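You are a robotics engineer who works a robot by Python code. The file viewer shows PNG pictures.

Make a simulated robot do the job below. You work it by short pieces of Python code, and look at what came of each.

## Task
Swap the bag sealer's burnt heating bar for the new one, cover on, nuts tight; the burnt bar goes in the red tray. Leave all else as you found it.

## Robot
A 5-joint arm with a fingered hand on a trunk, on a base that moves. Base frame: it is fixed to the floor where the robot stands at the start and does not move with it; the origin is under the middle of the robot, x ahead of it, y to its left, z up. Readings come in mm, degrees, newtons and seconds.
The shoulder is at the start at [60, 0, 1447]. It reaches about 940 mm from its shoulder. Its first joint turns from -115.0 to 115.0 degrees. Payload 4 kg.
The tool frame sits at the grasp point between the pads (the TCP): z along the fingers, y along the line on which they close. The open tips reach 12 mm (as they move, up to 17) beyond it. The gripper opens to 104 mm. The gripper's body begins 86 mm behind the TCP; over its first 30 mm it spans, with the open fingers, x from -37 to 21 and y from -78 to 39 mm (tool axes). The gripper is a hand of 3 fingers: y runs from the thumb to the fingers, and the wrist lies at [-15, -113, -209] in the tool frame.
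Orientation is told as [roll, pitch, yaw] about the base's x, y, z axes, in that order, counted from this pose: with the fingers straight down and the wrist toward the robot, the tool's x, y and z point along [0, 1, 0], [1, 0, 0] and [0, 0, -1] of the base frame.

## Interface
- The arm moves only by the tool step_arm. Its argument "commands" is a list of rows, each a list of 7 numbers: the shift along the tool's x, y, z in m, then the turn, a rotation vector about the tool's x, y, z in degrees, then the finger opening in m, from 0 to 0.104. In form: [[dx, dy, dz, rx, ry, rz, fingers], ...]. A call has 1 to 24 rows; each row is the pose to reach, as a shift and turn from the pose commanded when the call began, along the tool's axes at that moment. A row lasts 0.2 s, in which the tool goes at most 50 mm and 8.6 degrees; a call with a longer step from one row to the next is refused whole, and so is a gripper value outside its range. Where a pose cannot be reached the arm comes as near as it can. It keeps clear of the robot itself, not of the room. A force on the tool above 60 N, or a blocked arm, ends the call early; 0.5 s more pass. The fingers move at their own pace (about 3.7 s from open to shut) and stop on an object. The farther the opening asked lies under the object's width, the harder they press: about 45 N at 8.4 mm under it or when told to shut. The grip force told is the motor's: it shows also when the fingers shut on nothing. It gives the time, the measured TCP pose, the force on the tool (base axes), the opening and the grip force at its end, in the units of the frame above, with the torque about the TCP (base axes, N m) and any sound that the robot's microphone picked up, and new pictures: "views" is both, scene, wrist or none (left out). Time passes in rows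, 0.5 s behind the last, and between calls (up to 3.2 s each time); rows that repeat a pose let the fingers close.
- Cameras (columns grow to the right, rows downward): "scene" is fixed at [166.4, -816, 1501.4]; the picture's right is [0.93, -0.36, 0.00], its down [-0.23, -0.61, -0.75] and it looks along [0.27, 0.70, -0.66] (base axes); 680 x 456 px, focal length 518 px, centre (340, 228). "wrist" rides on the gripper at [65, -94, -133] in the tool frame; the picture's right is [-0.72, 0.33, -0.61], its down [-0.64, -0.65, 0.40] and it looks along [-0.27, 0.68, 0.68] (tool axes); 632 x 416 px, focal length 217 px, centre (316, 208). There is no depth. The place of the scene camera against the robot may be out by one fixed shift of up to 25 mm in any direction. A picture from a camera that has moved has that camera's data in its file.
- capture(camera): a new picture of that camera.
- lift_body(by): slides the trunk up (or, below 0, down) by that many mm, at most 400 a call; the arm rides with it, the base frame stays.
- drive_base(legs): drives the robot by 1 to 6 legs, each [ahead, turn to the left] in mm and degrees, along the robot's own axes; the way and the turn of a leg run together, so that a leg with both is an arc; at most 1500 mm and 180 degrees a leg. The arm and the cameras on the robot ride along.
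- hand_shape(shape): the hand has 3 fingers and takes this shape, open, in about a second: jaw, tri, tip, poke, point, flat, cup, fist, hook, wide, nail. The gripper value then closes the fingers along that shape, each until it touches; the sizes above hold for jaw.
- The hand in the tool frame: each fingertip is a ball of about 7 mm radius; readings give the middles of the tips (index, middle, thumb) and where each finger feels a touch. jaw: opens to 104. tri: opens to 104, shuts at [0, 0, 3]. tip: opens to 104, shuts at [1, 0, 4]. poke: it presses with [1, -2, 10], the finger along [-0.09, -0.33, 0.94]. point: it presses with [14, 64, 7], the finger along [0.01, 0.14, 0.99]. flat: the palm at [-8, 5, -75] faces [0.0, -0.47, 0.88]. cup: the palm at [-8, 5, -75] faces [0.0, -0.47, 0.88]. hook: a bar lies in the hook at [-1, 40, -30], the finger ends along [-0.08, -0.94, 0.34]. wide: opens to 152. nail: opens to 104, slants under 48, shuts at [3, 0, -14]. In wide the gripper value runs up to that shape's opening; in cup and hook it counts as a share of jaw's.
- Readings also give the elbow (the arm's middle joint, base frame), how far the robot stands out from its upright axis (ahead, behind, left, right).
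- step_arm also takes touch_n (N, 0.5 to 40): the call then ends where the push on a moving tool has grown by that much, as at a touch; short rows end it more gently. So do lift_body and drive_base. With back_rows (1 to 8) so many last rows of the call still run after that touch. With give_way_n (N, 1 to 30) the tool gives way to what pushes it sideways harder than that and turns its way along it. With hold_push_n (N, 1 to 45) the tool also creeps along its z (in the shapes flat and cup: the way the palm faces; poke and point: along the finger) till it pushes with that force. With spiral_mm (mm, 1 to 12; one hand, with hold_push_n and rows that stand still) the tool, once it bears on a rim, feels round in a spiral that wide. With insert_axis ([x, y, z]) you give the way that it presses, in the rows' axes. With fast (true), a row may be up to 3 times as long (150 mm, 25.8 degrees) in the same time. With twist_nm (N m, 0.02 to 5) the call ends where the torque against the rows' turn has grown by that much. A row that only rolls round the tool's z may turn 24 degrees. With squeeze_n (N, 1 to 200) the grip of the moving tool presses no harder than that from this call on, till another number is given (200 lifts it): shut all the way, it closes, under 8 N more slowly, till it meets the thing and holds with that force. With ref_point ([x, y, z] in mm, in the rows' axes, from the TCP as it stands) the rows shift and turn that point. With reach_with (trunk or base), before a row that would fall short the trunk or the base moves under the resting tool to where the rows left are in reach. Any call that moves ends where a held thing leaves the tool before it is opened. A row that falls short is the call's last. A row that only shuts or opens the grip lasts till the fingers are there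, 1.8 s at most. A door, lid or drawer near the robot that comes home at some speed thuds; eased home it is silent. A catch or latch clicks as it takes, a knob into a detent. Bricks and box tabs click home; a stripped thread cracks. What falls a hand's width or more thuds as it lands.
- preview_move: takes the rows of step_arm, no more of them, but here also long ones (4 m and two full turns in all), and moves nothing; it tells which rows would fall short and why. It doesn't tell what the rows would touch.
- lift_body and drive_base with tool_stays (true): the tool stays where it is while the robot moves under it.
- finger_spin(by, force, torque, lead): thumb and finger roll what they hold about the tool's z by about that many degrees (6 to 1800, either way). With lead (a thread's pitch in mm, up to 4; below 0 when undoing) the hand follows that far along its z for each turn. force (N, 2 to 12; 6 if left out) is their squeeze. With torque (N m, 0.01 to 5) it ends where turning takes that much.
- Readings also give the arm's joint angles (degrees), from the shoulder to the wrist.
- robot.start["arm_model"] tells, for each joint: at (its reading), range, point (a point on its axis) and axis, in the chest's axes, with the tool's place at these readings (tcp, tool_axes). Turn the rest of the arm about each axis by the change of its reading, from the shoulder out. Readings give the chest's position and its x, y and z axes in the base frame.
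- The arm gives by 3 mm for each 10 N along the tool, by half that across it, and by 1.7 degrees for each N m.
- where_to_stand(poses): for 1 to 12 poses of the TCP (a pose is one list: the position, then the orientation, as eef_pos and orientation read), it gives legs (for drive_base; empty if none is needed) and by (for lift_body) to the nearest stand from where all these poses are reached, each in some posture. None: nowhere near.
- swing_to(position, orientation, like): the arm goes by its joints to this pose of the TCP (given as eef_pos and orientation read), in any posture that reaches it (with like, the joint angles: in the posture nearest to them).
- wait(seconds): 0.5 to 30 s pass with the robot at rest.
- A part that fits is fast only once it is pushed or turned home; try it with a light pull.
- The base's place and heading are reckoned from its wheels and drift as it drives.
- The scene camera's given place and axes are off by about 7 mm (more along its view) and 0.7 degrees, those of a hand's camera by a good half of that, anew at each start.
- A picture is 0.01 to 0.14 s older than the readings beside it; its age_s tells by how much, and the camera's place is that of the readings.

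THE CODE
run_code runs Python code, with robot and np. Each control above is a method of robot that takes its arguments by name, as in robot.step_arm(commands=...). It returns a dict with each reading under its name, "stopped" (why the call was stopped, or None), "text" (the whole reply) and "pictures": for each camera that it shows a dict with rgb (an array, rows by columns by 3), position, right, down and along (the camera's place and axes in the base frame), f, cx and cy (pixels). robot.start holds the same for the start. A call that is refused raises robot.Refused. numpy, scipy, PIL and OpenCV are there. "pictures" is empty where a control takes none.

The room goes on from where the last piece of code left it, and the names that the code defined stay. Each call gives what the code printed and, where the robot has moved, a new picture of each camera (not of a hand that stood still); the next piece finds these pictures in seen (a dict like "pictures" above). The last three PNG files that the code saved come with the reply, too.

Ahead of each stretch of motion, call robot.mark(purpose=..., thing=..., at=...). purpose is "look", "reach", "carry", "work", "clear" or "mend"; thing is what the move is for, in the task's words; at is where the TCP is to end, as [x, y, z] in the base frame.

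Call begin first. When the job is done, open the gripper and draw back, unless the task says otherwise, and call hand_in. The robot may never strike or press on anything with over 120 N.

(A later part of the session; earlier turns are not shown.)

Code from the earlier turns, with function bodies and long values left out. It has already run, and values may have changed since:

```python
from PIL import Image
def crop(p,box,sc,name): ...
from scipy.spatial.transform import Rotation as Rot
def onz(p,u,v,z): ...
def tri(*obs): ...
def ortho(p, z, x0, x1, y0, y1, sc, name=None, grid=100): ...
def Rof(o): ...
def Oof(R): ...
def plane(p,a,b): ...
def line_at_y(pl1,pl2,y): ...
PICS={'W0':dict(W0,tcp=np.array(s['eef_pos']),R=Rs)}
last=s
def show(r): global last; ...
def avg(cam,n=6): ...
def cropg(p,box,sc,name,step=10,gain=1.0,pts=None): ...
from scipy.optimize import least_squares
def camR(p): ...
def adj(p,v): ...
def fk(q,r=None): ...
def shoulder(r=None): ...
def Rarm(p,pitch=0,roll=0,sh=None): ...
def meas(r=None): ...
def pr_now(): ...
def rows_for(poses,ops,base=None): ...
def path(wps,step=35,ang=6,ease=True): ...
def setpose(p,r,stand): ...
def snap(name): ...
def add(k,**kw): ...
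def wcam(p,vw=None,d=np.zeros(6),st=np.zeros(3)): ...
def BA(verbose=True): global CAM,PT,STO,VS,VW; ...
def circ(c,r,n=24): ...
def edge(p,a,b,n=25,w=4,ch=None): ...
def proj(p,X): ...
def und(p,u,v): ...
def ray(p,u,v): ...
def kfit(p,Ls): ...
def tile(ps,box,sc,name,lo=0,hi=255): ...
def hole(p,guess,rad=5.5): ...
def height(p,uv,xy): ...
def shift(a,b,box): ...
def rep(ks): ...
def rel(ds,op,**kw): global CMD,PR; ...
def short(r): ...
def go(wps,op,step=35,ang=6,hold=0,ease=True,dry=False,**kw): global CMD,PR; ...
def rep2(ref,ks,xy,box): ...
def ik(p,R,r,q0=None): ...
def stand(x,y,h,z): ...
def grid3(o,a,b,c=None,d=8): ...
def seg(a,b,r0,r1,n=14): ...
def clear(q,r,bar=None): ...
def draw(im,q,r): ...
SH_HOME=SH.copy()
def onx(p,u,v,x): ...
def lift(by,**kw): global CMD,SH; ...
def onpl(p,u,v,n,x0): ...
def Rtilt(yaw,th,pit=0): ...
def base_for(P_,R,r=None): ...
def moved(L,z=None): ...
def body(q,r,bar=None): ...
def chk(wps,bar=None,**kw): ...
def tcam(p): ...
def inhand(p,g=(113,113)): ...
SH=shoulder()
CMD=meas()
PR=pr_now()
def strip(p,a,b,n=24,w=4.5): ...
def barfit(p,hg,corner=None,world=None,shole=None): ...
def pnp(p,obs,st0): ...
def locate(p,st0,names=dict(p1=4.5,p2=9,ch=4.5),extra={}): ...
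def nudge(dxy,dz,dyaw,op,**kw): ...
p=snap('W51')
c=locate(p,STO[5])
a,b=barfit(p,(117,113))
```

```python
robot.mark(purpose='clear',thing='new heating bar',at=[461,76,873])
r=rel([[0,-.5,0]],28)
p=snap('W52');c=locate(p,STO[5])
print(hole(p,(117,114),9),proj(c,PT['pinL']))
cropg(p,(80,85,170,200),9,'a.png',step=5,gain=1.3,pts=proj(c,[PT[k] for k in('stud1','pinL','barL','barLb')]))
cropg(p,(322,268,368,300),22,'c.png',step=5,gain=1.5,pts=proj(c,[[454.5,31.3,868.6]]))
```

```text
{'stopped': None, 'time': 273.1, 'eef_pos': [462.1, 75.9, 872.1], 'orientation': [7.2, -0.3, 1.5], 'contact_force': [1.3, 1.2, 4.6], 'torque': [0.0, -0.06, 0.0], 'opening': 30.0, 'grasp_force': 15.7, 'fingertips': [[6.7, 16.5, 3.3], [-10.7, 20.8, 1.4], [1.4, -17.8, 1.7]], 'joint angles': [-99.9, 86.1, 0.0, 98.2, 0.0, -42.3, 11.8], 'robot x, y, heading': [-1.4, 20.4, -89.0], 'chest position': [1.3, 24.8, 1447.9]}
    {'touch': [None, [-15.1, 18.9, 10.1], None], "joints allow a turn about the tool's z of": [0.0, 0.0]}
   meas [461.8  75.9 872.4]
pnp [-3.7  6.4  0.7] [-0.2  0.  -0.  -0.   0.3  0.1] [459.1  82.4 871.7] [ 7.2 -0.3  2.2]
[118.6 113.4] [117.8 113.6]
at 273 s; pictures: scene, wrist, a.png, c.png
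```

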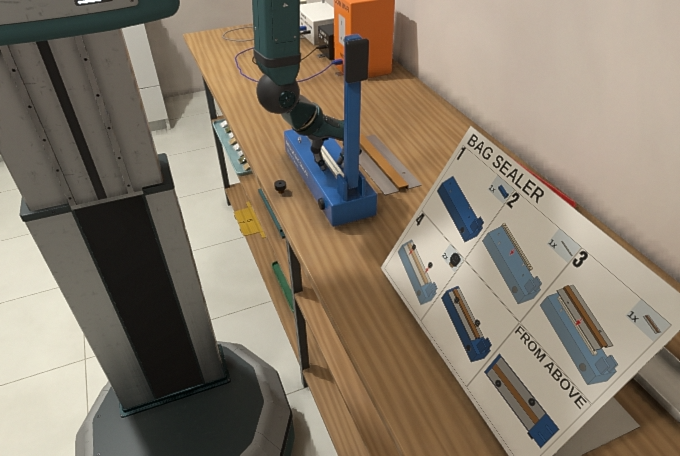

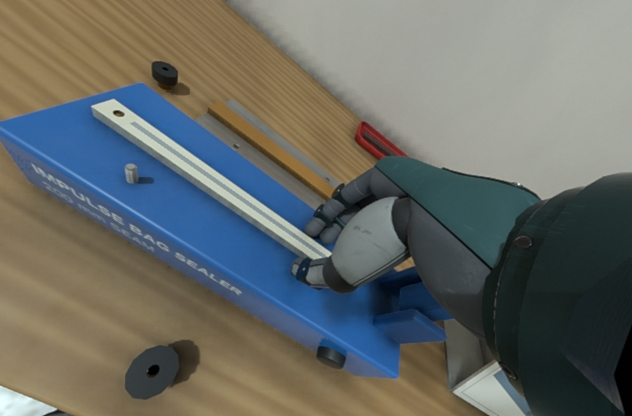

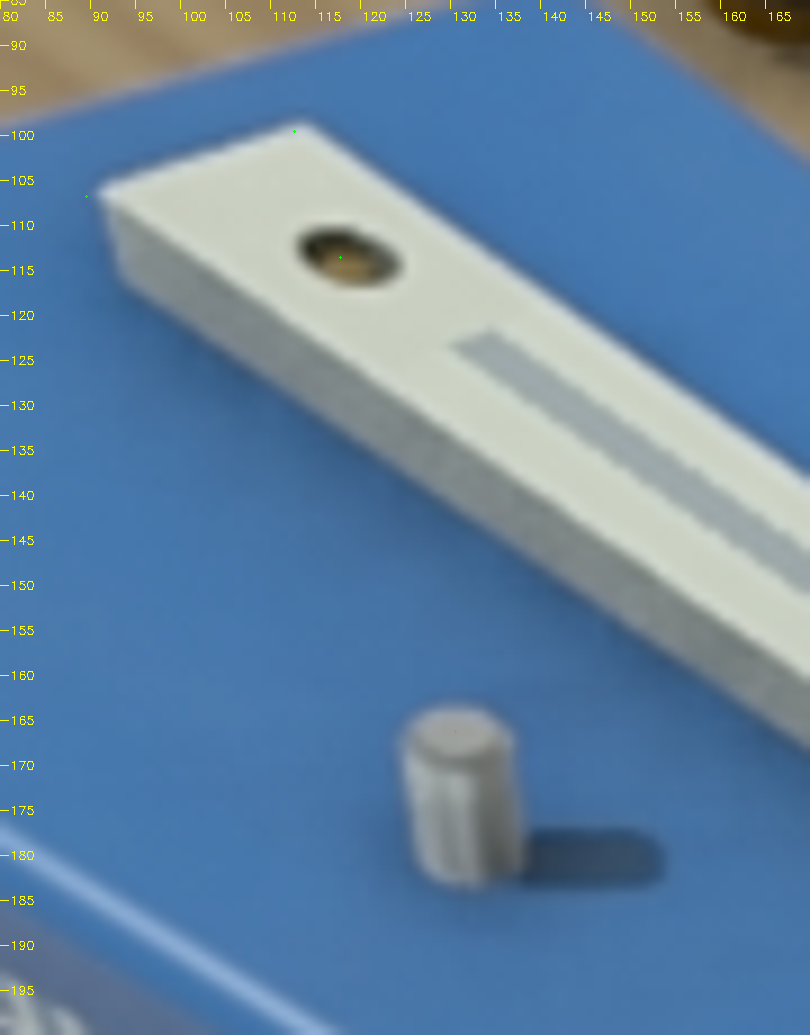

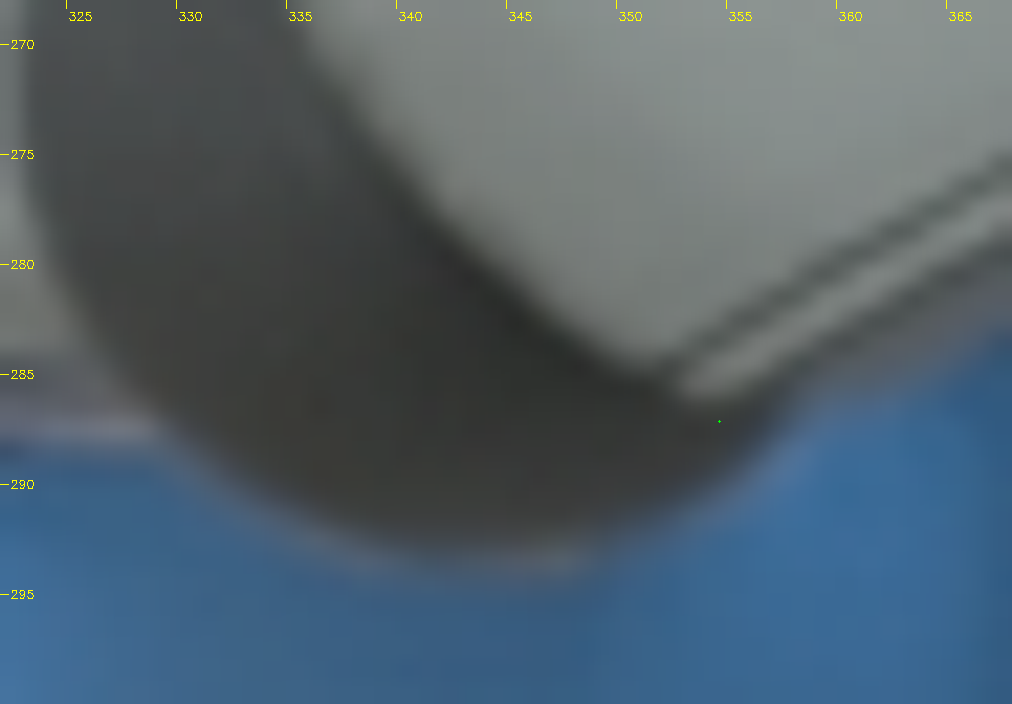

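```python
robot.mark(purpose='clear',thing='new heating bar',at=[463,72,912])
CMD=(CMD[0],CMD[1]);wps=[[CMD[0][0],CMD[0][1],890,*PR],[465,72,912,0,7]];print(chk(wps))
r=go(wps,30,step=20)
c=locate(PICS['W52'],STO[5]);Z=Rot.from_euler('z',.7,degrees=True).as_matrix();shw=Z@(SH-PICS['W52']['tcp'])+c['tcp'];print('shoulder in world',shw,SH_HOME)
robot.mark(purpose='reach',thing='cover',at=[599,148,816])
r=show(robot.drive_base(legs=[[-float(round(SH_HOME[1]-1.5-shw[1])),0]]))
STAND=6;SH=shoulder();CMD=meas();PR=pr_now();print(SH,CMD[0],PR,last['chest axes'])
p=snap('W53');c=wcam(p,None,np.zeros(6),STO[5])
cropg(p,(130,90,470,416),3.6,'a.png',step=20,pts=proj(c,[PT[k] for k in('stud1','pinL','pinR','p1','p2','ch')]))
cropg(p['scene'],(275,100,375,200),10,'b.png',gain=1.2)
```

```text
[(18, 'hand'), (18, 'hand'), (17, 'hand'), (17, 'hand')]
17
{'stopped': None, 'time': 274.4, 'eef_pos': [465.1, 73.1, 912.4], 'orientation': [4.5, 0.2, 5.0], 'contact_force': [-0.2, -0.5, -1.0], 'torque': [-0.05, -0.01, -0.01], 'opening': 31.1, 'grasp_force': 0.1, 'fingertips': [[6.1, 21.6, 3.8], [-11.1, 22.0, 4.4], [0.5, -23.0, 3.4]], 'joint angles': [-99.8, 78.9, 0.0, 104.0, 0.0, -39.9, 7.3], 'robot x, y, heading': [-1.4, 20.4, -89.0], 'chest position': [1.7, 24.8, 1448.0]}
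    {"joints allow a turn about the tool's z of": [0.0, 0.0]}
   rows 4 meas [465.2  73.1 912.6] aim [465.  72. 912.] [4.2 0.2 5.1]
pnp [-3.7  6.4  0.7] [-0.2  0.  -0.  -0.   0.3  0.1] [459.1  82.4 871.7] [ 7.2 -0.3  2.2]
shoulder in world [   1.5  -33.9 1447.6] [  -3.3  120.  1446.9]
{'stopped': None, 'time': 276.1, 'eef_pos': [462.5, 223.7, 911.9], 'orientation': [4.3, 0.4, 4.8], 'contact_force': [-0.1, 1.4, -0.3], 'torque': [-0.03, 0.03, 0.0], 'opening': 31.1, 'grasp_force': 0.1, 'fingertips': [[6.1, 21.6, 3.8], [-11.1, 22.0, 4.4], [0.5, -23.0, 3.4]], 'joint angles': [-99.8, 78.9, 0.0, 104.0, 0.0, -39.8, 7.4], 'robot x, y, heading': [2.1, 176.4, -89.0], 'chest position': [-1.4, 175.3, 1447.6]}
[  -0.3  115.3 1447.7] [462.1 223.3 912. ] (np.float64(0.15036758200449896), 7.4) [[0.0177, -0.9998, 0.0013], [0.9998, 0.0177, -0.0003], [0.0003, 0.0013, 1.0]]
at 276 s; pictures: scene, wrist, a.png, b.png
```

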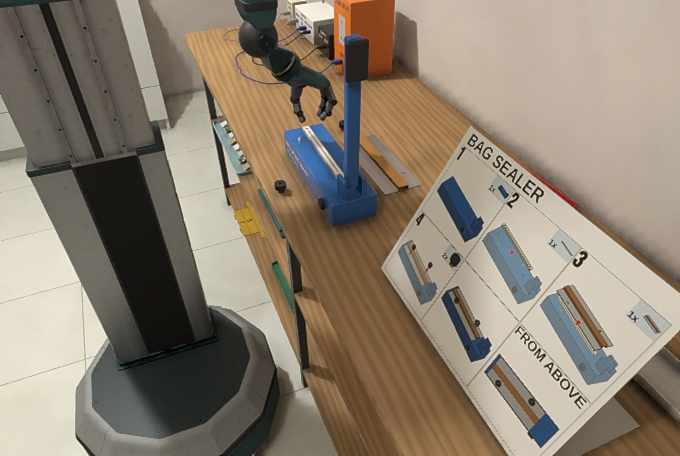

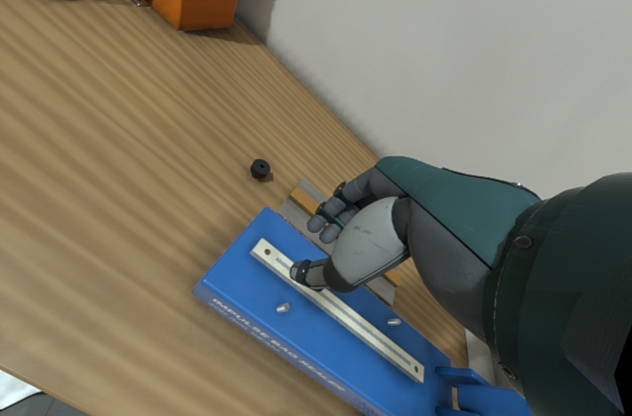

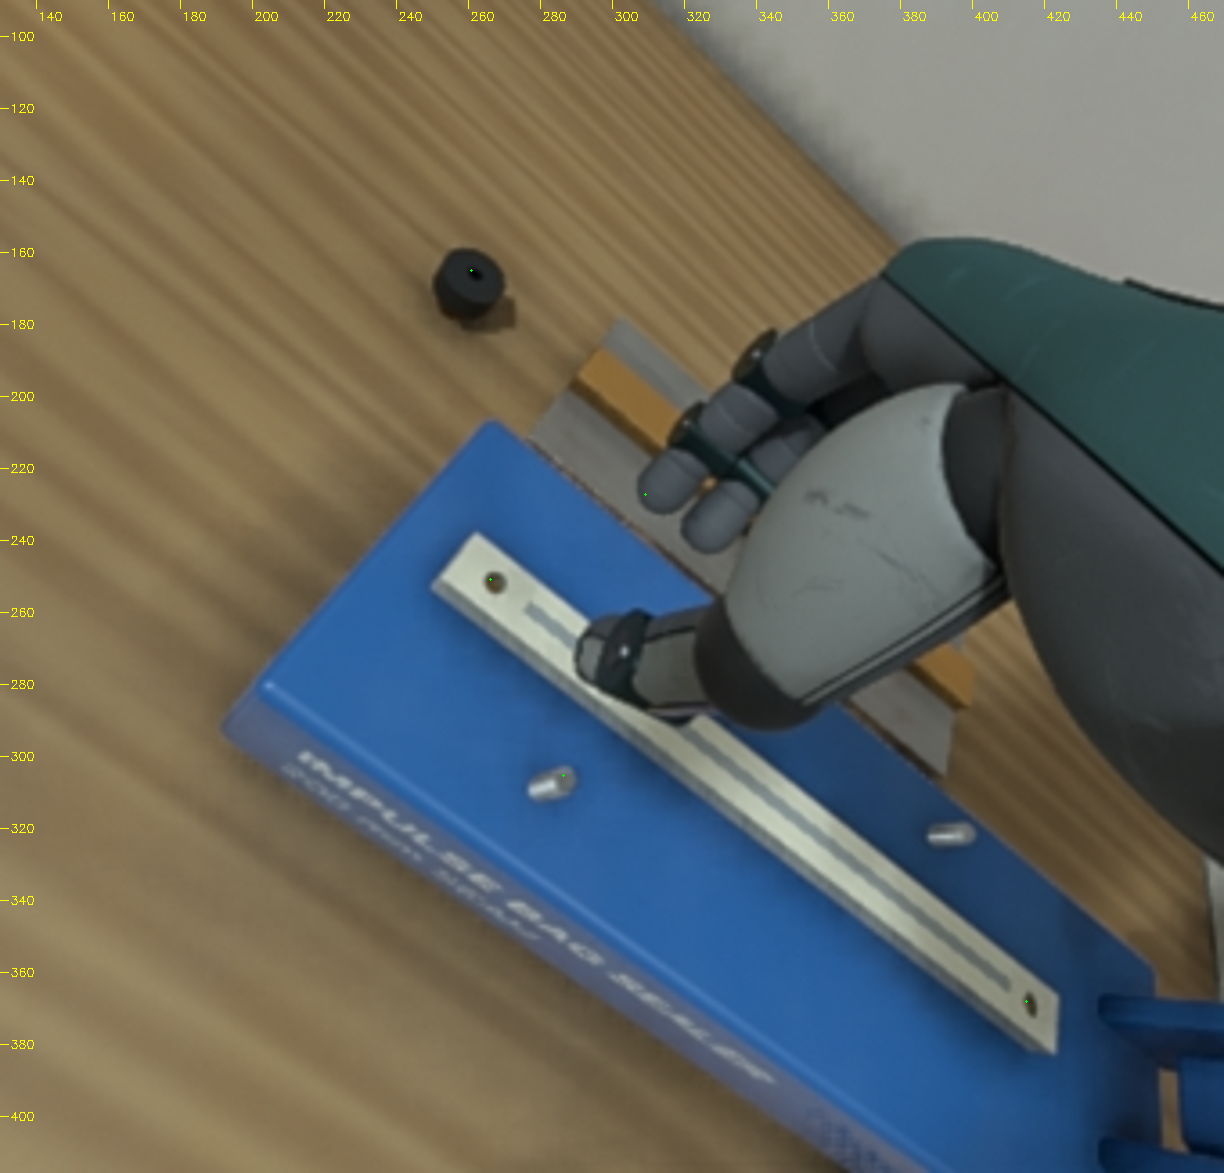

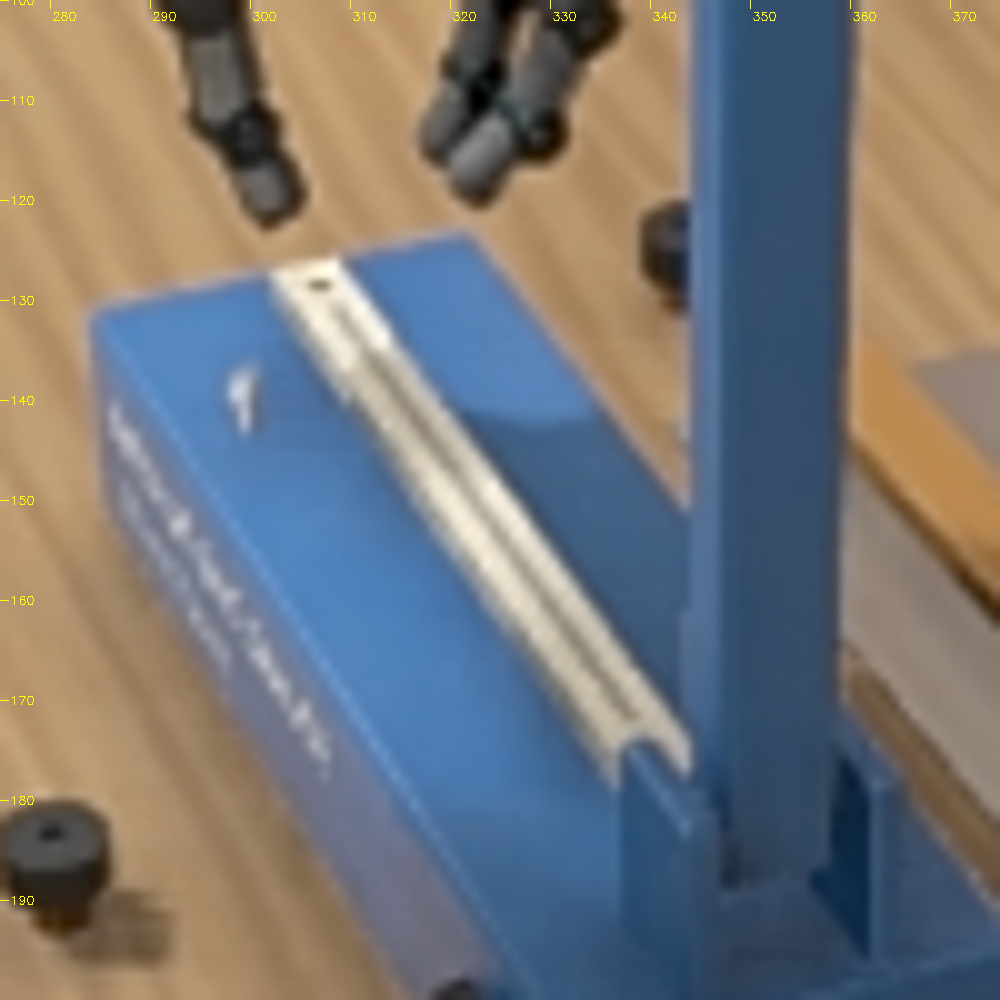

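```python
p=PICS['W53'];PT['stud2']=np.array([*PT['nut2'][:2],PT['stud1'][2]])
tile([p],(270,295,430,390),8,'c.png')
c=pnp(p,dict(p1=hole(p,(262,166),3.5),stud1=(287.3,305.9),stud2=(398.9,321.3)),STO[5])
print('holes',hole(p,(267.5,251.7),5.5)-proj(c,PT['pinL']),hole(p,(416.3,369),5)-proj(c,PT['pinR']))
def setframe(p,c):
    global W2O
    dy=Oof(c['R'])[2]-Oof(p['R'])[2];Z=Rot.from_euler('z',-dy,degrees=True).as_matrix();t0=p['tcp'].copy();t1=c['tcp'].copy();W2O=lambda X:t0+Z@(np.array(X,float)-t1)
    cc=np.array([450,150,0.]);STO[STAND]=np.r_[(t1-(Z.T@(t0-cc)+cc))[:2],dy];print('frame',STO[STAND],'shoulder',t1+Z.T@(SH-t0))
setframe(p,c)
c27=CAM['W27'];print('parked grip',c27['tcp'],Oof(c27['R']))
G=W2O([c27['tcp'][0]-.3,c27['tcp'][1],823]);print(G)
r=go([[540,185,912,0,3],[G[0]-4,G[1]+2,875,0,0],[*G,0,0]],38,step=32)
r=rel([[0,0,-z] for z in np.arange(2,14,1.5)],38,touch_n=2)
p=snap('W54');c=locate(p,STO[6],dict(p1=14,ch=8))
tile([PICS['W27'],p],(100,100,420,400),2.2,'a.png')
```

```text
pnp [-2.5  7.7  1. ] [ 0.  -0.2 -0.   0.1  0.  -0. ] [458.8 231.1 912.5] [4.3 0.3 5.9]
holes [0.4 0.2] [ 1.2 -0.2]
frame [-2.5  7.7  1. ] shoulder [  -2.2  114.9 1448.5]
parked grip [598.6 152.7 815.1] [-0.   0.1  1.7]
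[600.8 142.3 822.2]
{'stopped': None, 'time': 278.1, 'eef_pos': [602.0, 142.8, 822.9], 'orientation': [-0.1, 0.1, 1.4], 'contact_force': [-0.3, 0.0, -0.3], 'torque': [-0.01, -0.01, 0.02], 'opening': 37.5, 'grasp_force': 0.1, 'fingertips': [[6.0, 25.7, 3.8], [-11.3, 26.2, 3.8], [-0.2, -27.4, 3.2]], 'joint angles': [-90.2, 100.2, 0.0, 58.9, 0.0, -16.0, -0.3], 'robot x, y, heading': [2.1, 176.3, -89.0], 'chest position': [-0.7, 175.1, 1447.3]}
    {"joints allow a turn about the tool's z of": [0.0, 0.0]}
   rows 8 meas [601.7 142.8 823. ] aim [600.8 142.3 822.2] [0.  0.  1.1]
{'stopped': "stopped in row 7: the force on the tool changed by as much as was asked; the commanded pose now lies on the row's line, as far along as the tool got", 'time': 279.9, 'eef_pos': [602.2, 140.8, 815.8], 'orientation': [-0.1, 0.1, 1.4], 'contact_force': [-0.2, -0.6, 1.5], 'torque': [0.05, 0.03, 0.03], 'opening': 38.8, 'grasp_force': 0.0, 'fingertips': [[6.0, 25.7, 3.8], [-11.3, 26.2, 3.8], [-0.2, -27.4, 3.2]], 'joint angles': [-90.2, 102.0, 0.0, 56.4, 0.0, -15.3, -0.3], 'robot x, y, heading': [2.1, 176.3, -89.0], 'chest position': [-0.9, 175.2, 1447.3]}
    {'touch': [None, None, [3.9, -30.9, 11.7]], "joints allow a turn about the tool's z of": [0.0, 0.0], 'stopped in row 7': "the force on the tool changed by as much as was asked; the commanded pose now lies on the row's line, as far along as the tool got"}
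   meas [602.1 141.8 815.4]
pnp [-1.4  7.4  1. ] [ 0.  0. -0. -0.] [601.2 151.5 814.6] [-0.2  0.1  2.4]
at 280 s; pictures: scene, wrist, c.png, a.png
```

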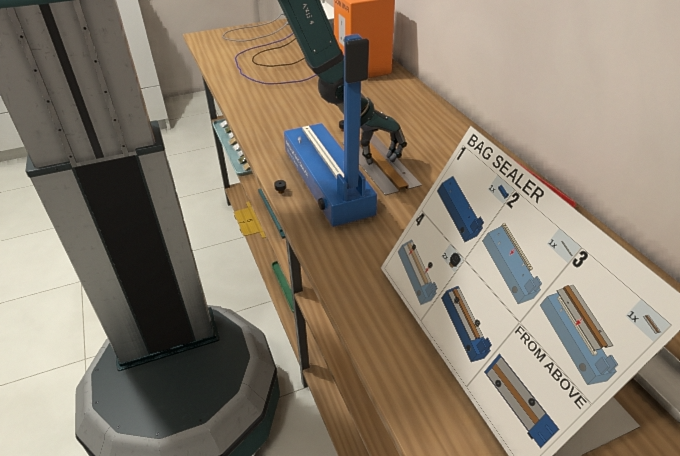

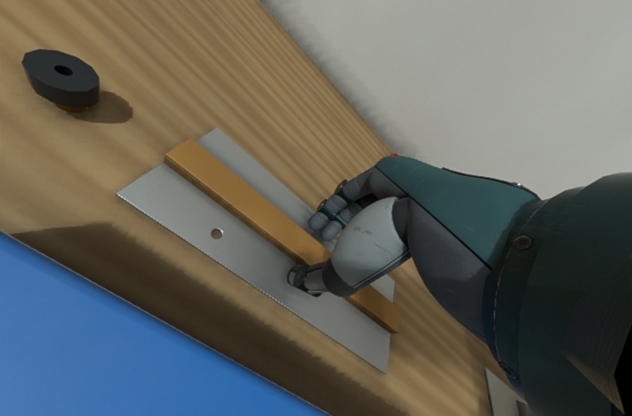

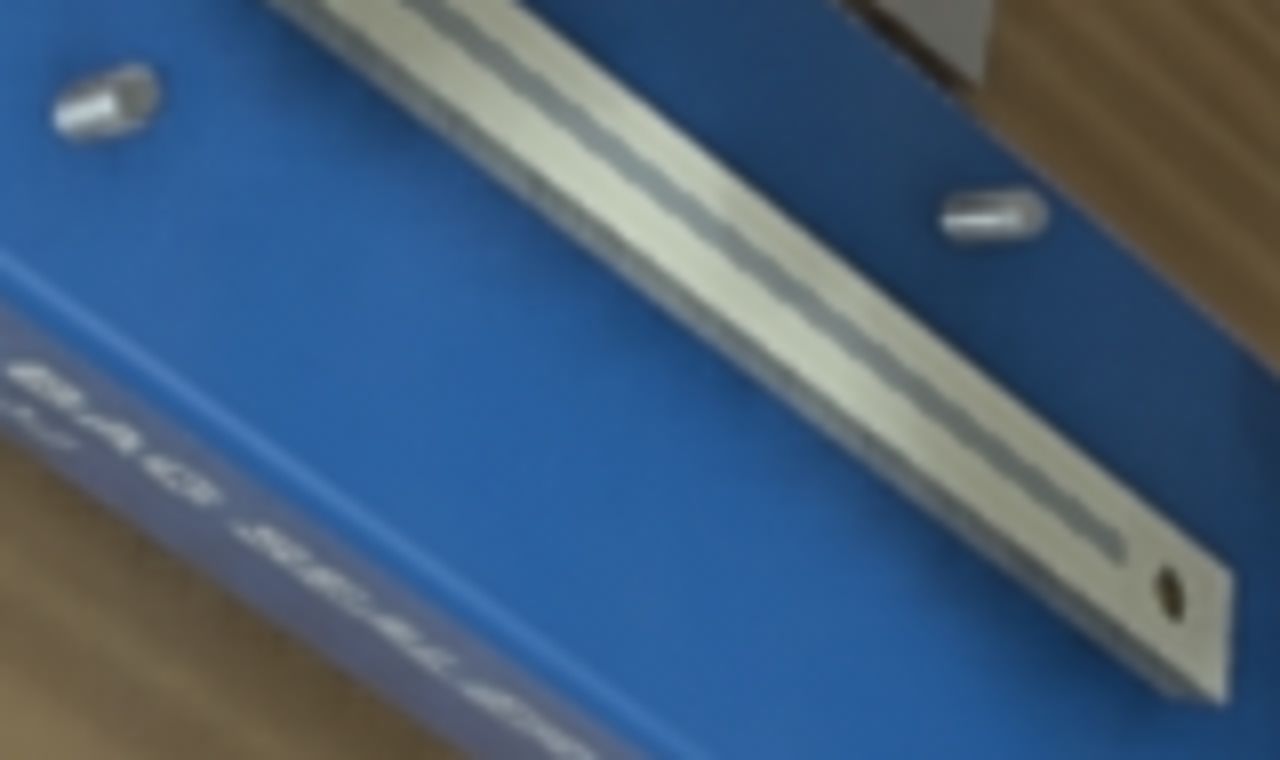

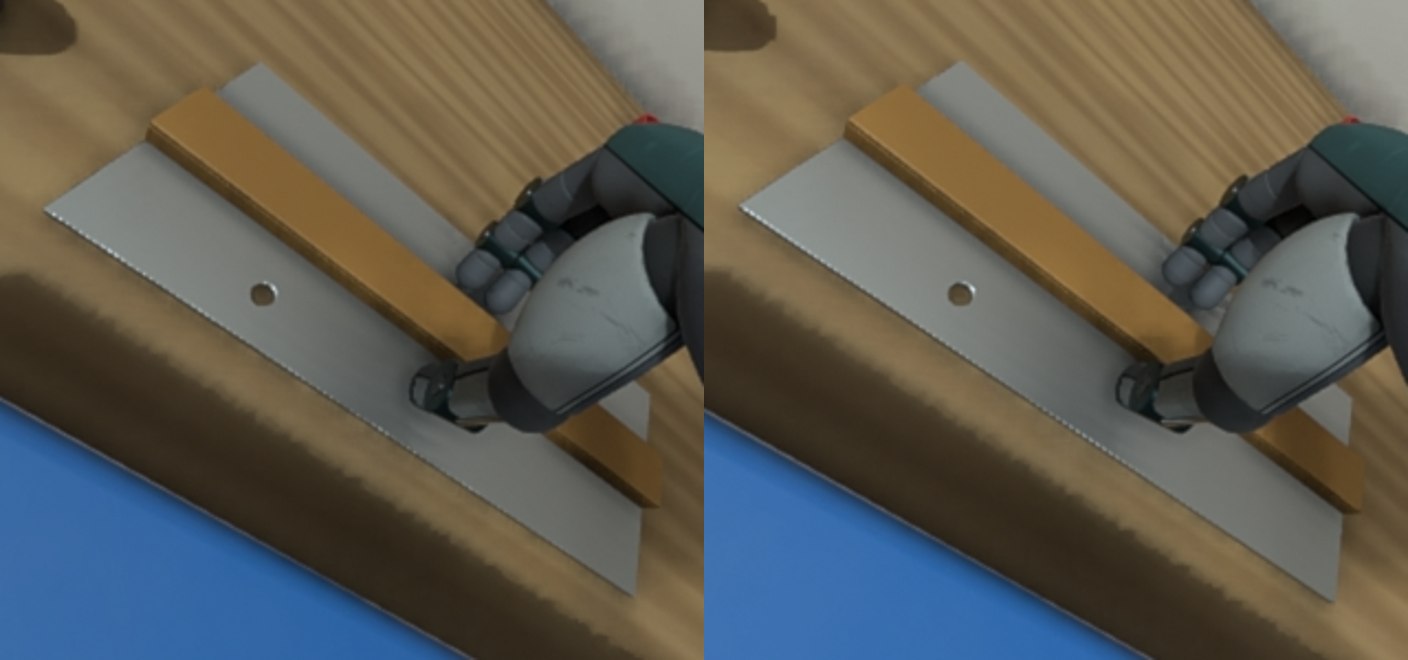

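```python
c53=pnp(PICS['W53'],dict(p1=hole(PICS['W53'],(262,166),3.5),stud1=(287.3,306.4),stud2=(399.2,321.4)),STO[5])
ims=[ortho(cc,868.3,440,482,22,66,12,grid=0) for cc in (CAM['W28'],CAM['W30'],c53)]
ims2=[ortho(cc,868.3,432,474,230,274,12,grid=0) for cc in (CAM['W28'],CAM['W30'],c53)]
Image.fromarray((255*(np.vstack([np.hstack(ims),np.hstack(ims2)])/255.)**.75).astype(np.uint8)).save('a.png')
```

```text
pnp [-2.3  7.8  1. ] [-0.1 -0.2  0.1 -0.  -0.   0.1] [459.2 231.2 912.2] [4.3 0.4 5.8]
at 280 s; pictures: a.png
```

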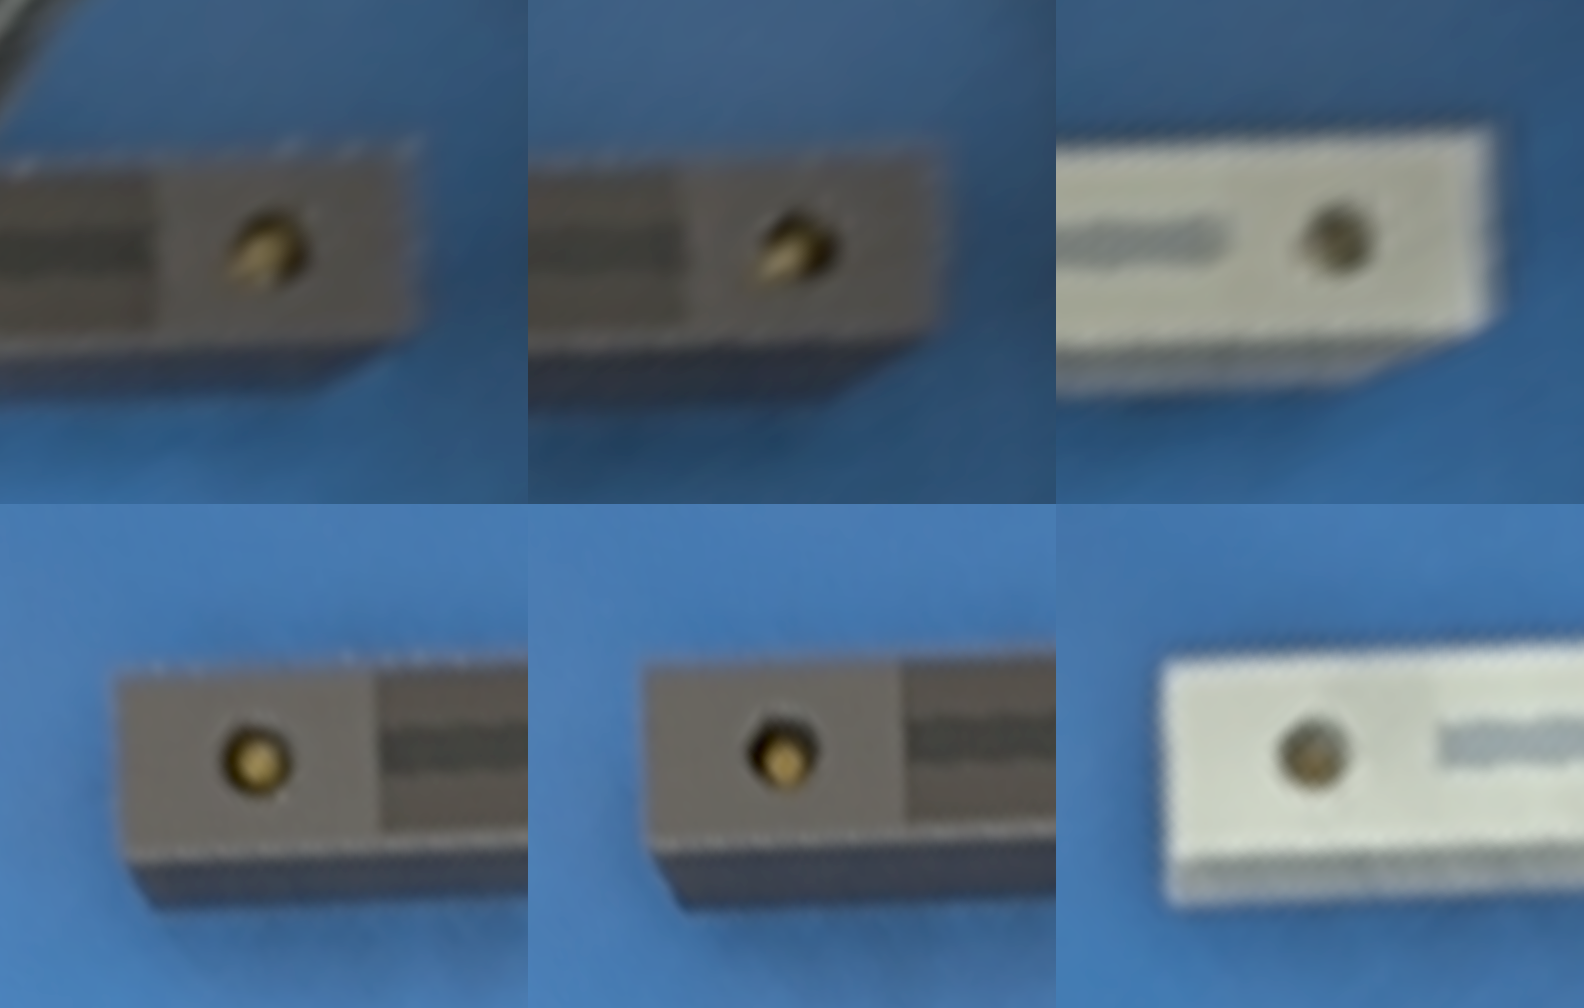

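```python
r=rel([[-2.8,0.3,0]]*4,0,squeeze_n=16,hold_push_n=2.5)
p=snap('W55')
robot.mark(purpose='carry',thing='cover',at=[459,140,875])
r=rel([[0,0,z] for z in (3,8,16)],0)
assert last['opening']>14
G=W2O([457.0,147.8,896]);print(G)
r=go([[CMD[0][0]-2,CMD[0][1],880],[560,142,905],[*G]],0,step=28)
p=snap('W56');c=locate(p,STO[6],dict(p1=3.5,p2=8))
cropg(p,(90,70,430,416),3.6,'a.png',step=20,pts=proj(c,[PT[k] for k in('topL','topR','p1','p2')]))
cropg(p['scene'],(275,100,375,200),10,'b.png',gain=1.2)
```

```text
{'stopped': None, 'time': 281.2, 'eef_pos': [598.9, 142.2, 815.0], 'orientation': [0.0, 0.0, 1.4], 'contact_force': [-1.1, 0.1, 2.7], 'torque': [0.03, 0.02, 0.01], 'opening': 22.4, 'grasp_force': 16.2, 'fingertips': [[6.4, 16.8, 3.3], [-10.9, 16.9, 3.7], [-0.2, -18.5, 3.2]], 'joint angles': [-90.3, 101.7, 0.0, 57.4, 0.0, -16.0, -0.2], 'robot x, y, heading': [2.1, 176.3, -89.0], 'chest position': [-0.9, 175.2, 1447.3]}
    {'mean force': [0.1, -0.38, 1.6], 'touch': [[6.3, 11.7, 3.9], [-11.8, 12.4, 4.2], [1.8, -16.2, 5.7]], "joints allow a turn about the tool's z of": [0.0, 0.0]}
   meas [598.8 143.  814.8]
{'stopped': None, 'time': 282.3, 'eef_pos': [598.8, 142.9, 830.9], 'orientation': [0.0, 0.0, 1.4], 'contact_force': [0.1, 0.2, -1.6], 'torque': [0.0, 0.01, 0.0], 'opening': 21.1, 'grasp_force': 16.3, 'fingertips': [[5.2, 16.4, 4.0], [-10.9, 16.9, 3.7], [-0.1, -17.6, 3.1]], 'joint angles': [-90.3, 98.5, 0.0, 61.6, 0.0, -17.1, -0.2], 'robot x, y, heading': [2.1, 176.3, -89.0], 'chest position': [-0.6, 175.2, 1447.2]}
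    {'touch': [[4.7, 12.4, 3.4], [-11.0, 12.1, 2.7], [0.2, -11.6, 3.3]], "joints allow a turn about the tool's z of": [0.0, 0.0]}
   meas [598.9 143.4 830.5]
[459.4 140.  895.2]
{'stopped': None, 'time': 284.6, 'eef_pos': [459.0, 139.9, 894.6], 'orientation': [0.3, -0.3, 0.9], 'contact_force': [0.3, 0.8, -1.4], 'torque': [0.01, 0.06, -0.03], 'opening': 21.1, 'grasp_force': 16.4, 'fingertips': [[6.2, 16.1, 3.9], [-10.9, 16.9, 3.7], [-0.1, -17.6, 3.1]], 'joint angles': [-90.2, 81.5, 0.0, 103.8, 0.0, -42.5, 0.5], 'robot x, y, heading': [2.1, 176.3, -89.0], 'chest position': [-0.6, 175.2, 1447.3]}
    {'touch': [[6.4, 11.9, 3.2], [-11.4, 12.0, 4.8], [-0.1, -12.1, 3.2]], "joints allow a turn about the tool's z of": [0.0, 0.0]}
   rows 9 meas [459.3 140.1 894.9] aim [459.4 140.  895.2] [0.  0.  1.2]
pnp [-2.6  7.7  0.9] [-0.   0.1 -0.  -0. ] [457.1 147.8 894.4] [ 0.3 -0.2  1.7]
at 285 s; pictures: scene, wrist, a.png, b.png
```

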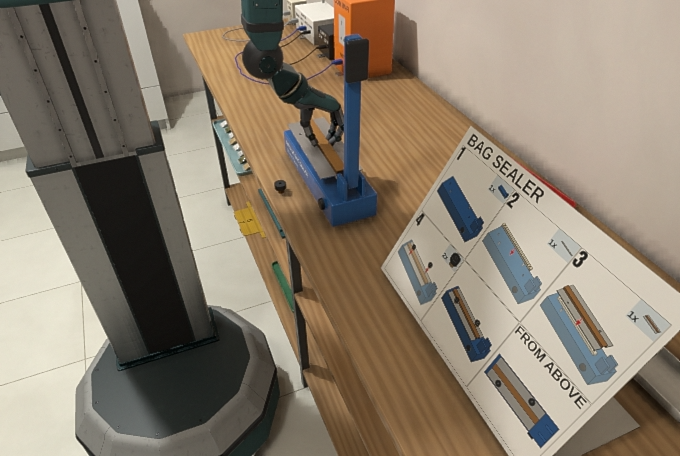

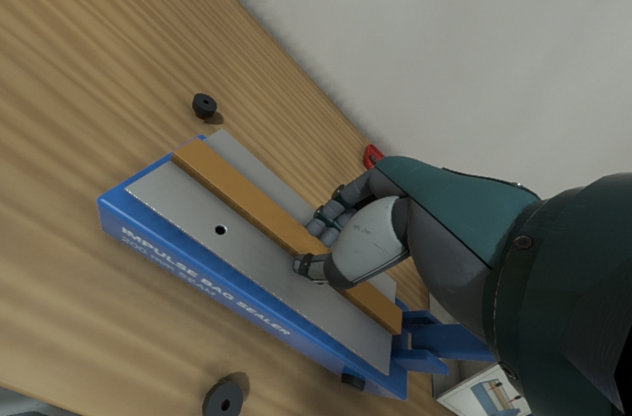

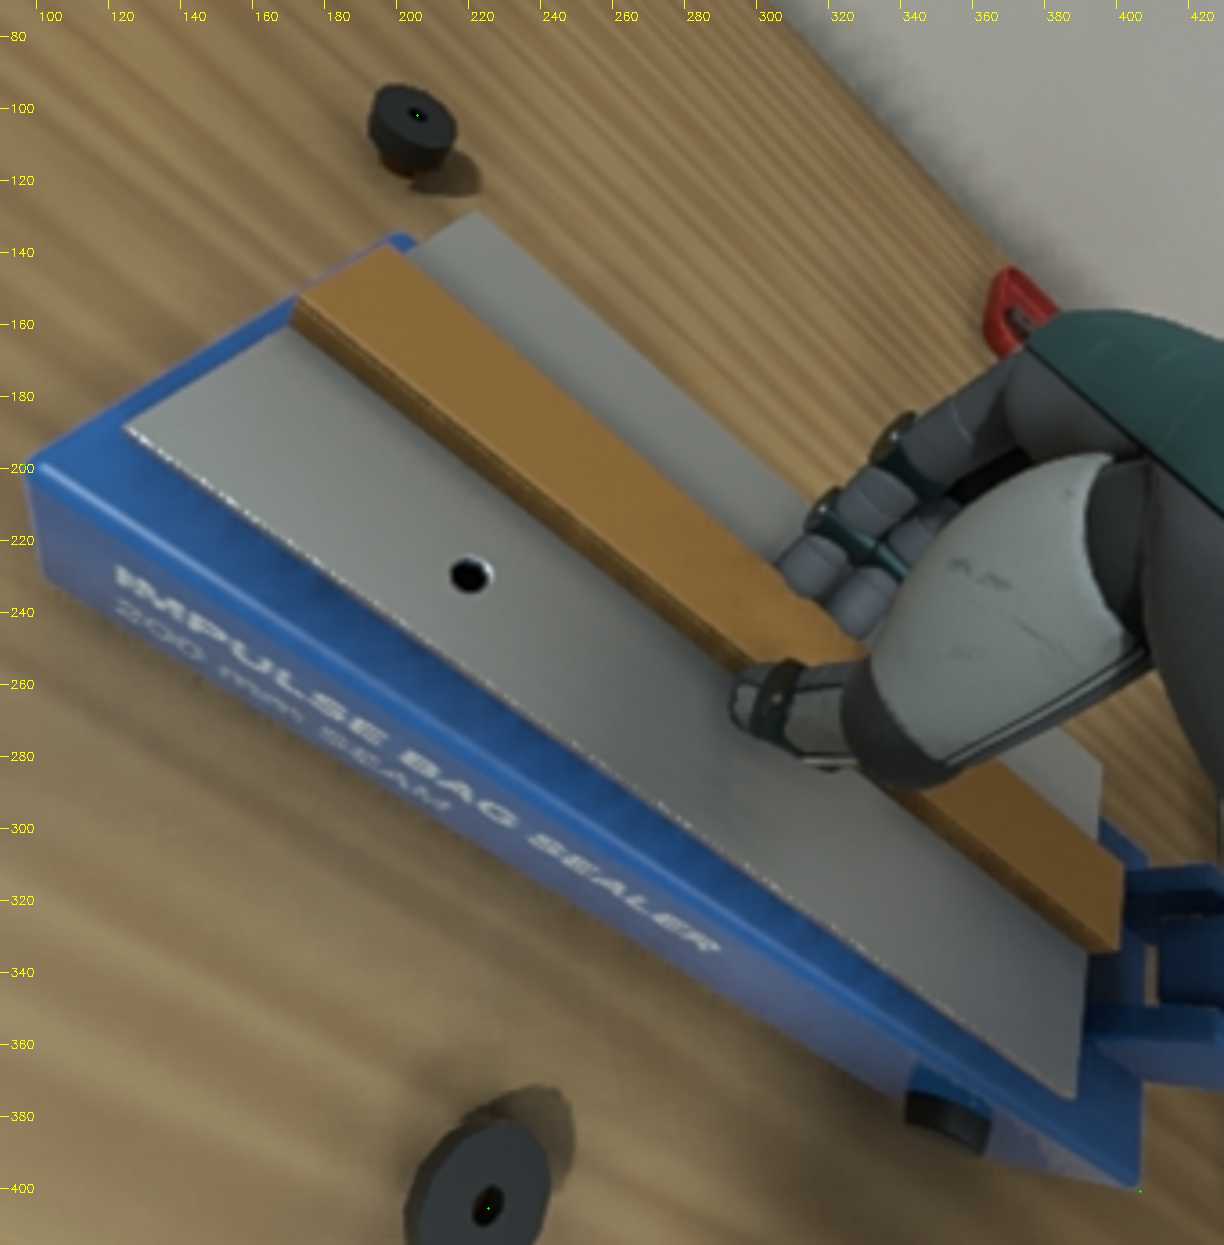

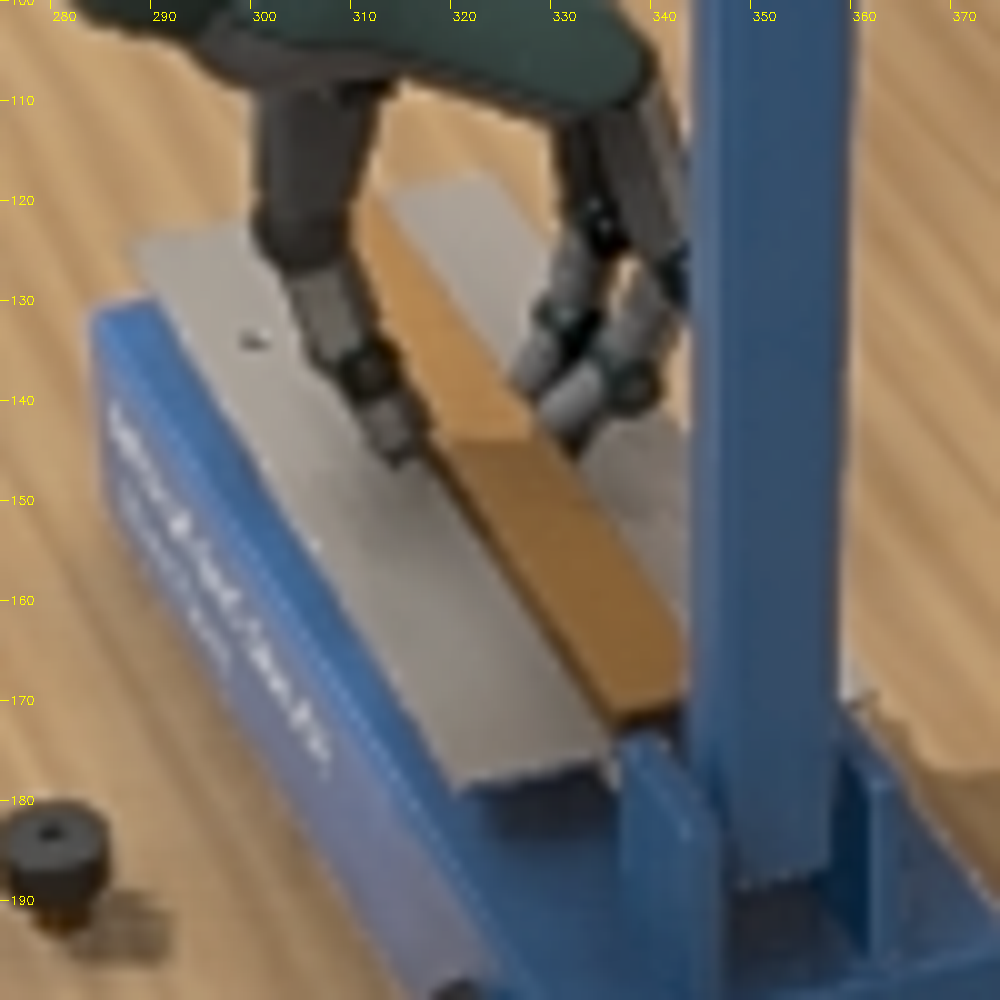

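```python
CP=['covL','covLb','ridL','ridLb','covR','covRb','ridR','ridRb','hole1'];CO=np.array([457,147.6,862.])
def covT(x): Rr=Rot.from_rotvec(np.radians(x[3:])).as_matrix();return lambda P:CO+x[:3]+(np.array(P)-CO)@Rr.T
EDG=[('covL','covR',.03,.97),('covL','covLb',.04,.3),('covL','covLb',.8,.96),('covLb','covRb',.03,.35),('ridLb','ridRb',.03,.4),('ridLb','ridRb',.8,.97),('ridL','ridLb',.15,.85),('ridR','ridRb',.15,.85),('covR','covRb',.05,.3),('covR','covRb',.82,.96),('covLb','covRb',.9,.98)]
def covfit(c,x0):
    x=np.array(x0,float)
    for it in range(2):
        T=covT(x);E=[]
        for a,b,t0,t1 in EDG:
            A,B=PT[a],PT[b];u0,u1=proj(c,T(A+t0*(B-A))),proj(c,T(A+t1*(B-A)));E.append(edge(c,u0,u1,n=int(np.clip(np.linalg.norm(u1-u0)/6,3,14)),w=2)[0])
        def f(x):
            T=covT(x);r=[]
            for (a,b,_,_),e in zip(EDG,E):
                u0,u1=proj(c,T(PT[a])),proj(c,T(PT[b]));d=(u1-u0)/np.linalg.norm(u1-u0);r.append((e-u0)@[-d[1],d[0]]/.3)
            return np.concatenate(r)
        o=least_squares(f,x,loss='soft_l1');x=o.x
    T=covT(x);hs=np.array([[*PT['nut1'][:2],862],[*PT['nut2'][:2],862]]);print('cover',np.round(x,2).tolist(),'rms',np.sqrt(np.mean(o.fun**2)).round(2),'holes',(T(hs)-hs).round(1).tolist());return x
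c=locate(PICS['W56'],STO[6],dict(p1=3.5,p2=8))
ob=[(123.6,188.6),(222.2,128.3),(172.5,151.4),(197.2,137.2),(388.9,375),(396.4,282.5),(401.1,334.2),(401.9,309.4),(221.1,229.7)]
o=least_squares(lambda x:(proj(c,covT(x)([PT[k] for k in CP]))-ob).ravel(),[0,0,20,0,0,0]);print(np.round(o.x,2).tolist(),o.fun)
x56=covfit(c,o.x)
for k in('W22','W23'): xr=covfit(locate(PICS[k],np.zeros(3),dict(p1=3.5,p2=8) if k=='W22' else dict(p1=3.5)),np.zeros(6))
```

```text
pnp [-2.6  7.7  0.9] [-0.   0.1 -0.  -0. ] [457.1 147.8 894.4] [ 0.3 -0.2  1.7]
[1.09, -1.25, 20.05, 0.02, 0.56, -0.67] [ 0.6 -0.1 -1.  -0.7  0.1  0.5  0.  -0.3  0.2 -0.6 -0.   1.5 -0.2 -0.5  0.4  0.4 -0.3  0.1]
cover [0.35, -1.35, 20.28, -0.05, -0.86, -1.03] rms 1.42 holes [[1.5, -0.8, 19.7], [-0.8, -1.9, 20.8]]
pnp [ 0.2  0.1 -0. ] [-0.   0.1 -0.  -0. ] [455.3 148.9 904.7] [0.  0.1 1.7]
cover [-0.27, -0.19, 0.76, 0.37, -0.62, 0.17] rms 0.97 holes [[-0.5, -0.3, 0.8], [-0.1, -0.1, 0.7]]
pnp [-0.5 -0.3  0. ] [-0.  0.] [455.7 148.5 875.2] [0.  0.1 1.7]
cover [-0.82, -0.21, 0.94, 0.11, -0.98, 0.05] rms 1.08 holes [[-0.9, -0.2, 0.5], [-0.8, -0.2, 1.4]]
at 285 s; pictures: none, as the robot has not moved
```

```python
r=nudge([-1,1.3],-2.5,.95,0,step=6)
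p=snap('W57');c=locate(p,STO[6],dict(p1=3.5,p2=8));x57=covfit(c,x56+[-1,1.2,-2.5,-.6,0,.95])
```

```text
{'stopped': None, 'time': 285.3, 'eef_pos': [457.9, 141.4, 891.5], 'orientation': [-0.2, 0.1, 2.0], 'contact_force': [-0.5, -0.1, -1.2], 'torque': [0.01, -0.01, 0.01], 'opening': 21.1, 'grasp_force': 16.3, 'fingertips': [[6.2, 16.1, 3.9], [-10.9, 16.9, 3.7], [-0.1, -17.6, 3.1]], 'joint angles': [-90.5, 81.9, 0.0, 103.3, 0.0, -42.2, -0.5], 'robot x, y, heading': [2.1, 176.3, -89.0], 'chest position': [-0.7, 175.2, 1447.3]}
    {'touch': [[5.9, 11.9, 2.9], [-11.1, 12.0, 2.5], [0.0, -11.6, 3.4]], "joints allow a turn about the tool's z of": [0.0, 0.0]}
   rows 1 meas [458.6 141.7 891.9] aim [458.4 141.3 892.7] [-0.5  0.   2.1]
pnp [-2.2  7.5  0.8] [ 0.  0. -0. -0.] [456.6 149.  891.4] [-0.3  0.1  2.7]
cover [-0.31, -0.05, 17.24, -0.62, -0.76, -0.04] rms 1.43 holes [[-0.3, -0.0, 16.1], [-0.4, -0.1, 18.4]]
at 285 s; pictures: scene, wrist
```

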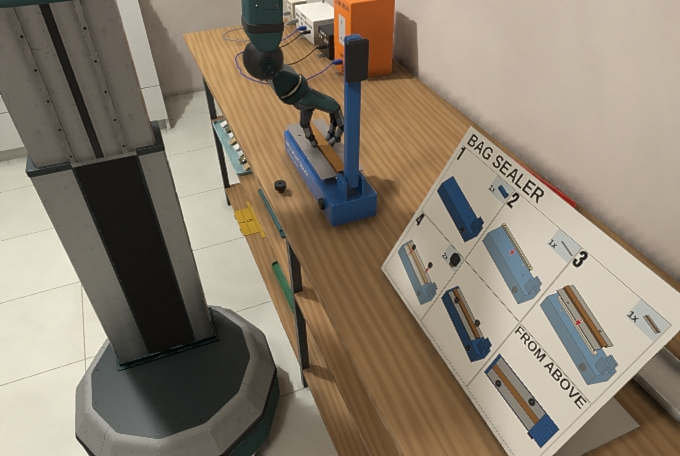

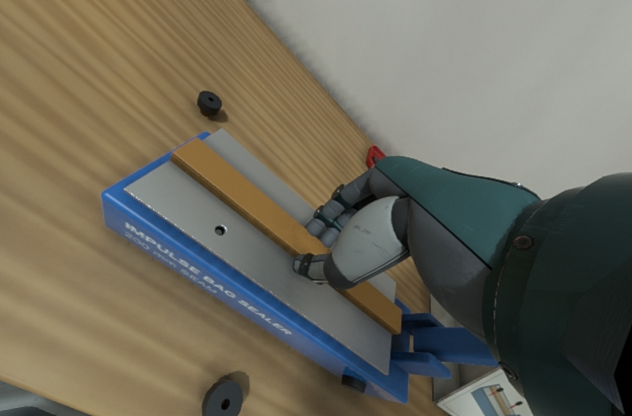

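```python
r=rel([[-.3,0,-z] for z in np.arange(1.5,22,1.5)],0,touch_n=5)
p=snap('W58');c=locate(p,STO[6],dict(p1=3.5));x58=covfit(c,np.r_[x57[:2],c['tcp'][2]-874.1,0,-.8,0])
tile([PICS['W24'],p],(90,100,430,416),2,'a.png')
cropg(p['scene'],(275,100,375,200),9,'b.png',gain=1.3)
```

```text
{'stopped': "stopped in row 14: the force on the tool changed by as much as was asked; the commanded pose now lies on the row's line, as far along as the tool got", 'time': 288.6, 'eef_pos': [458.5, 141.4, 873.2], 'orientation': [-0.1, 0.1, 1.9], 'contact_force': [0.9, 0.2, 1.1], 'torque': [-0.02, -0.01, -0.01], 'opening': 21.1, 'grasp_force': 16.0, 'fingertips': [[5.6, 16.4, 3.1], [-10.9, 16.9, 3.7], [-0.1, -17.6, 3.1]], 'joint angles': [-90.5, 84.8, 0.0, 100.4, 0.0, -42.2, -0.4], 'robot x, y, heading': [2.1, 176.3, -89.0], 'chest position': [-1.0, 175.2, 1447.2]}
    {'touch': [[6.9, 12.0, 2.4], [-10.3, 11.9, 3.8], [0.2, -13.2, 3.4]], "joints allow a turn about the tool's z of": [0.0, 0.0], 'stopped in row 14': "the force on the tool changed by as much as was asked; the commanded pose now lies on the row's line, as far along as the tool got"}
   meas [458.8 141.8 874.1]
pnp [-2.4  7.3  1. ] [0. 0.] [457.1 148.6 874.2] [-0.2  0.1  2.9]
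cover [0.66, -0.33, 0.19, 0.15, -1.09, 0.46] rms 1.02 holes [[0.2, -0.6, -0.3], [1.2, -0.1, 0.7]]
at 289 s; pictures: scene, wrist, a.png, b.png
```

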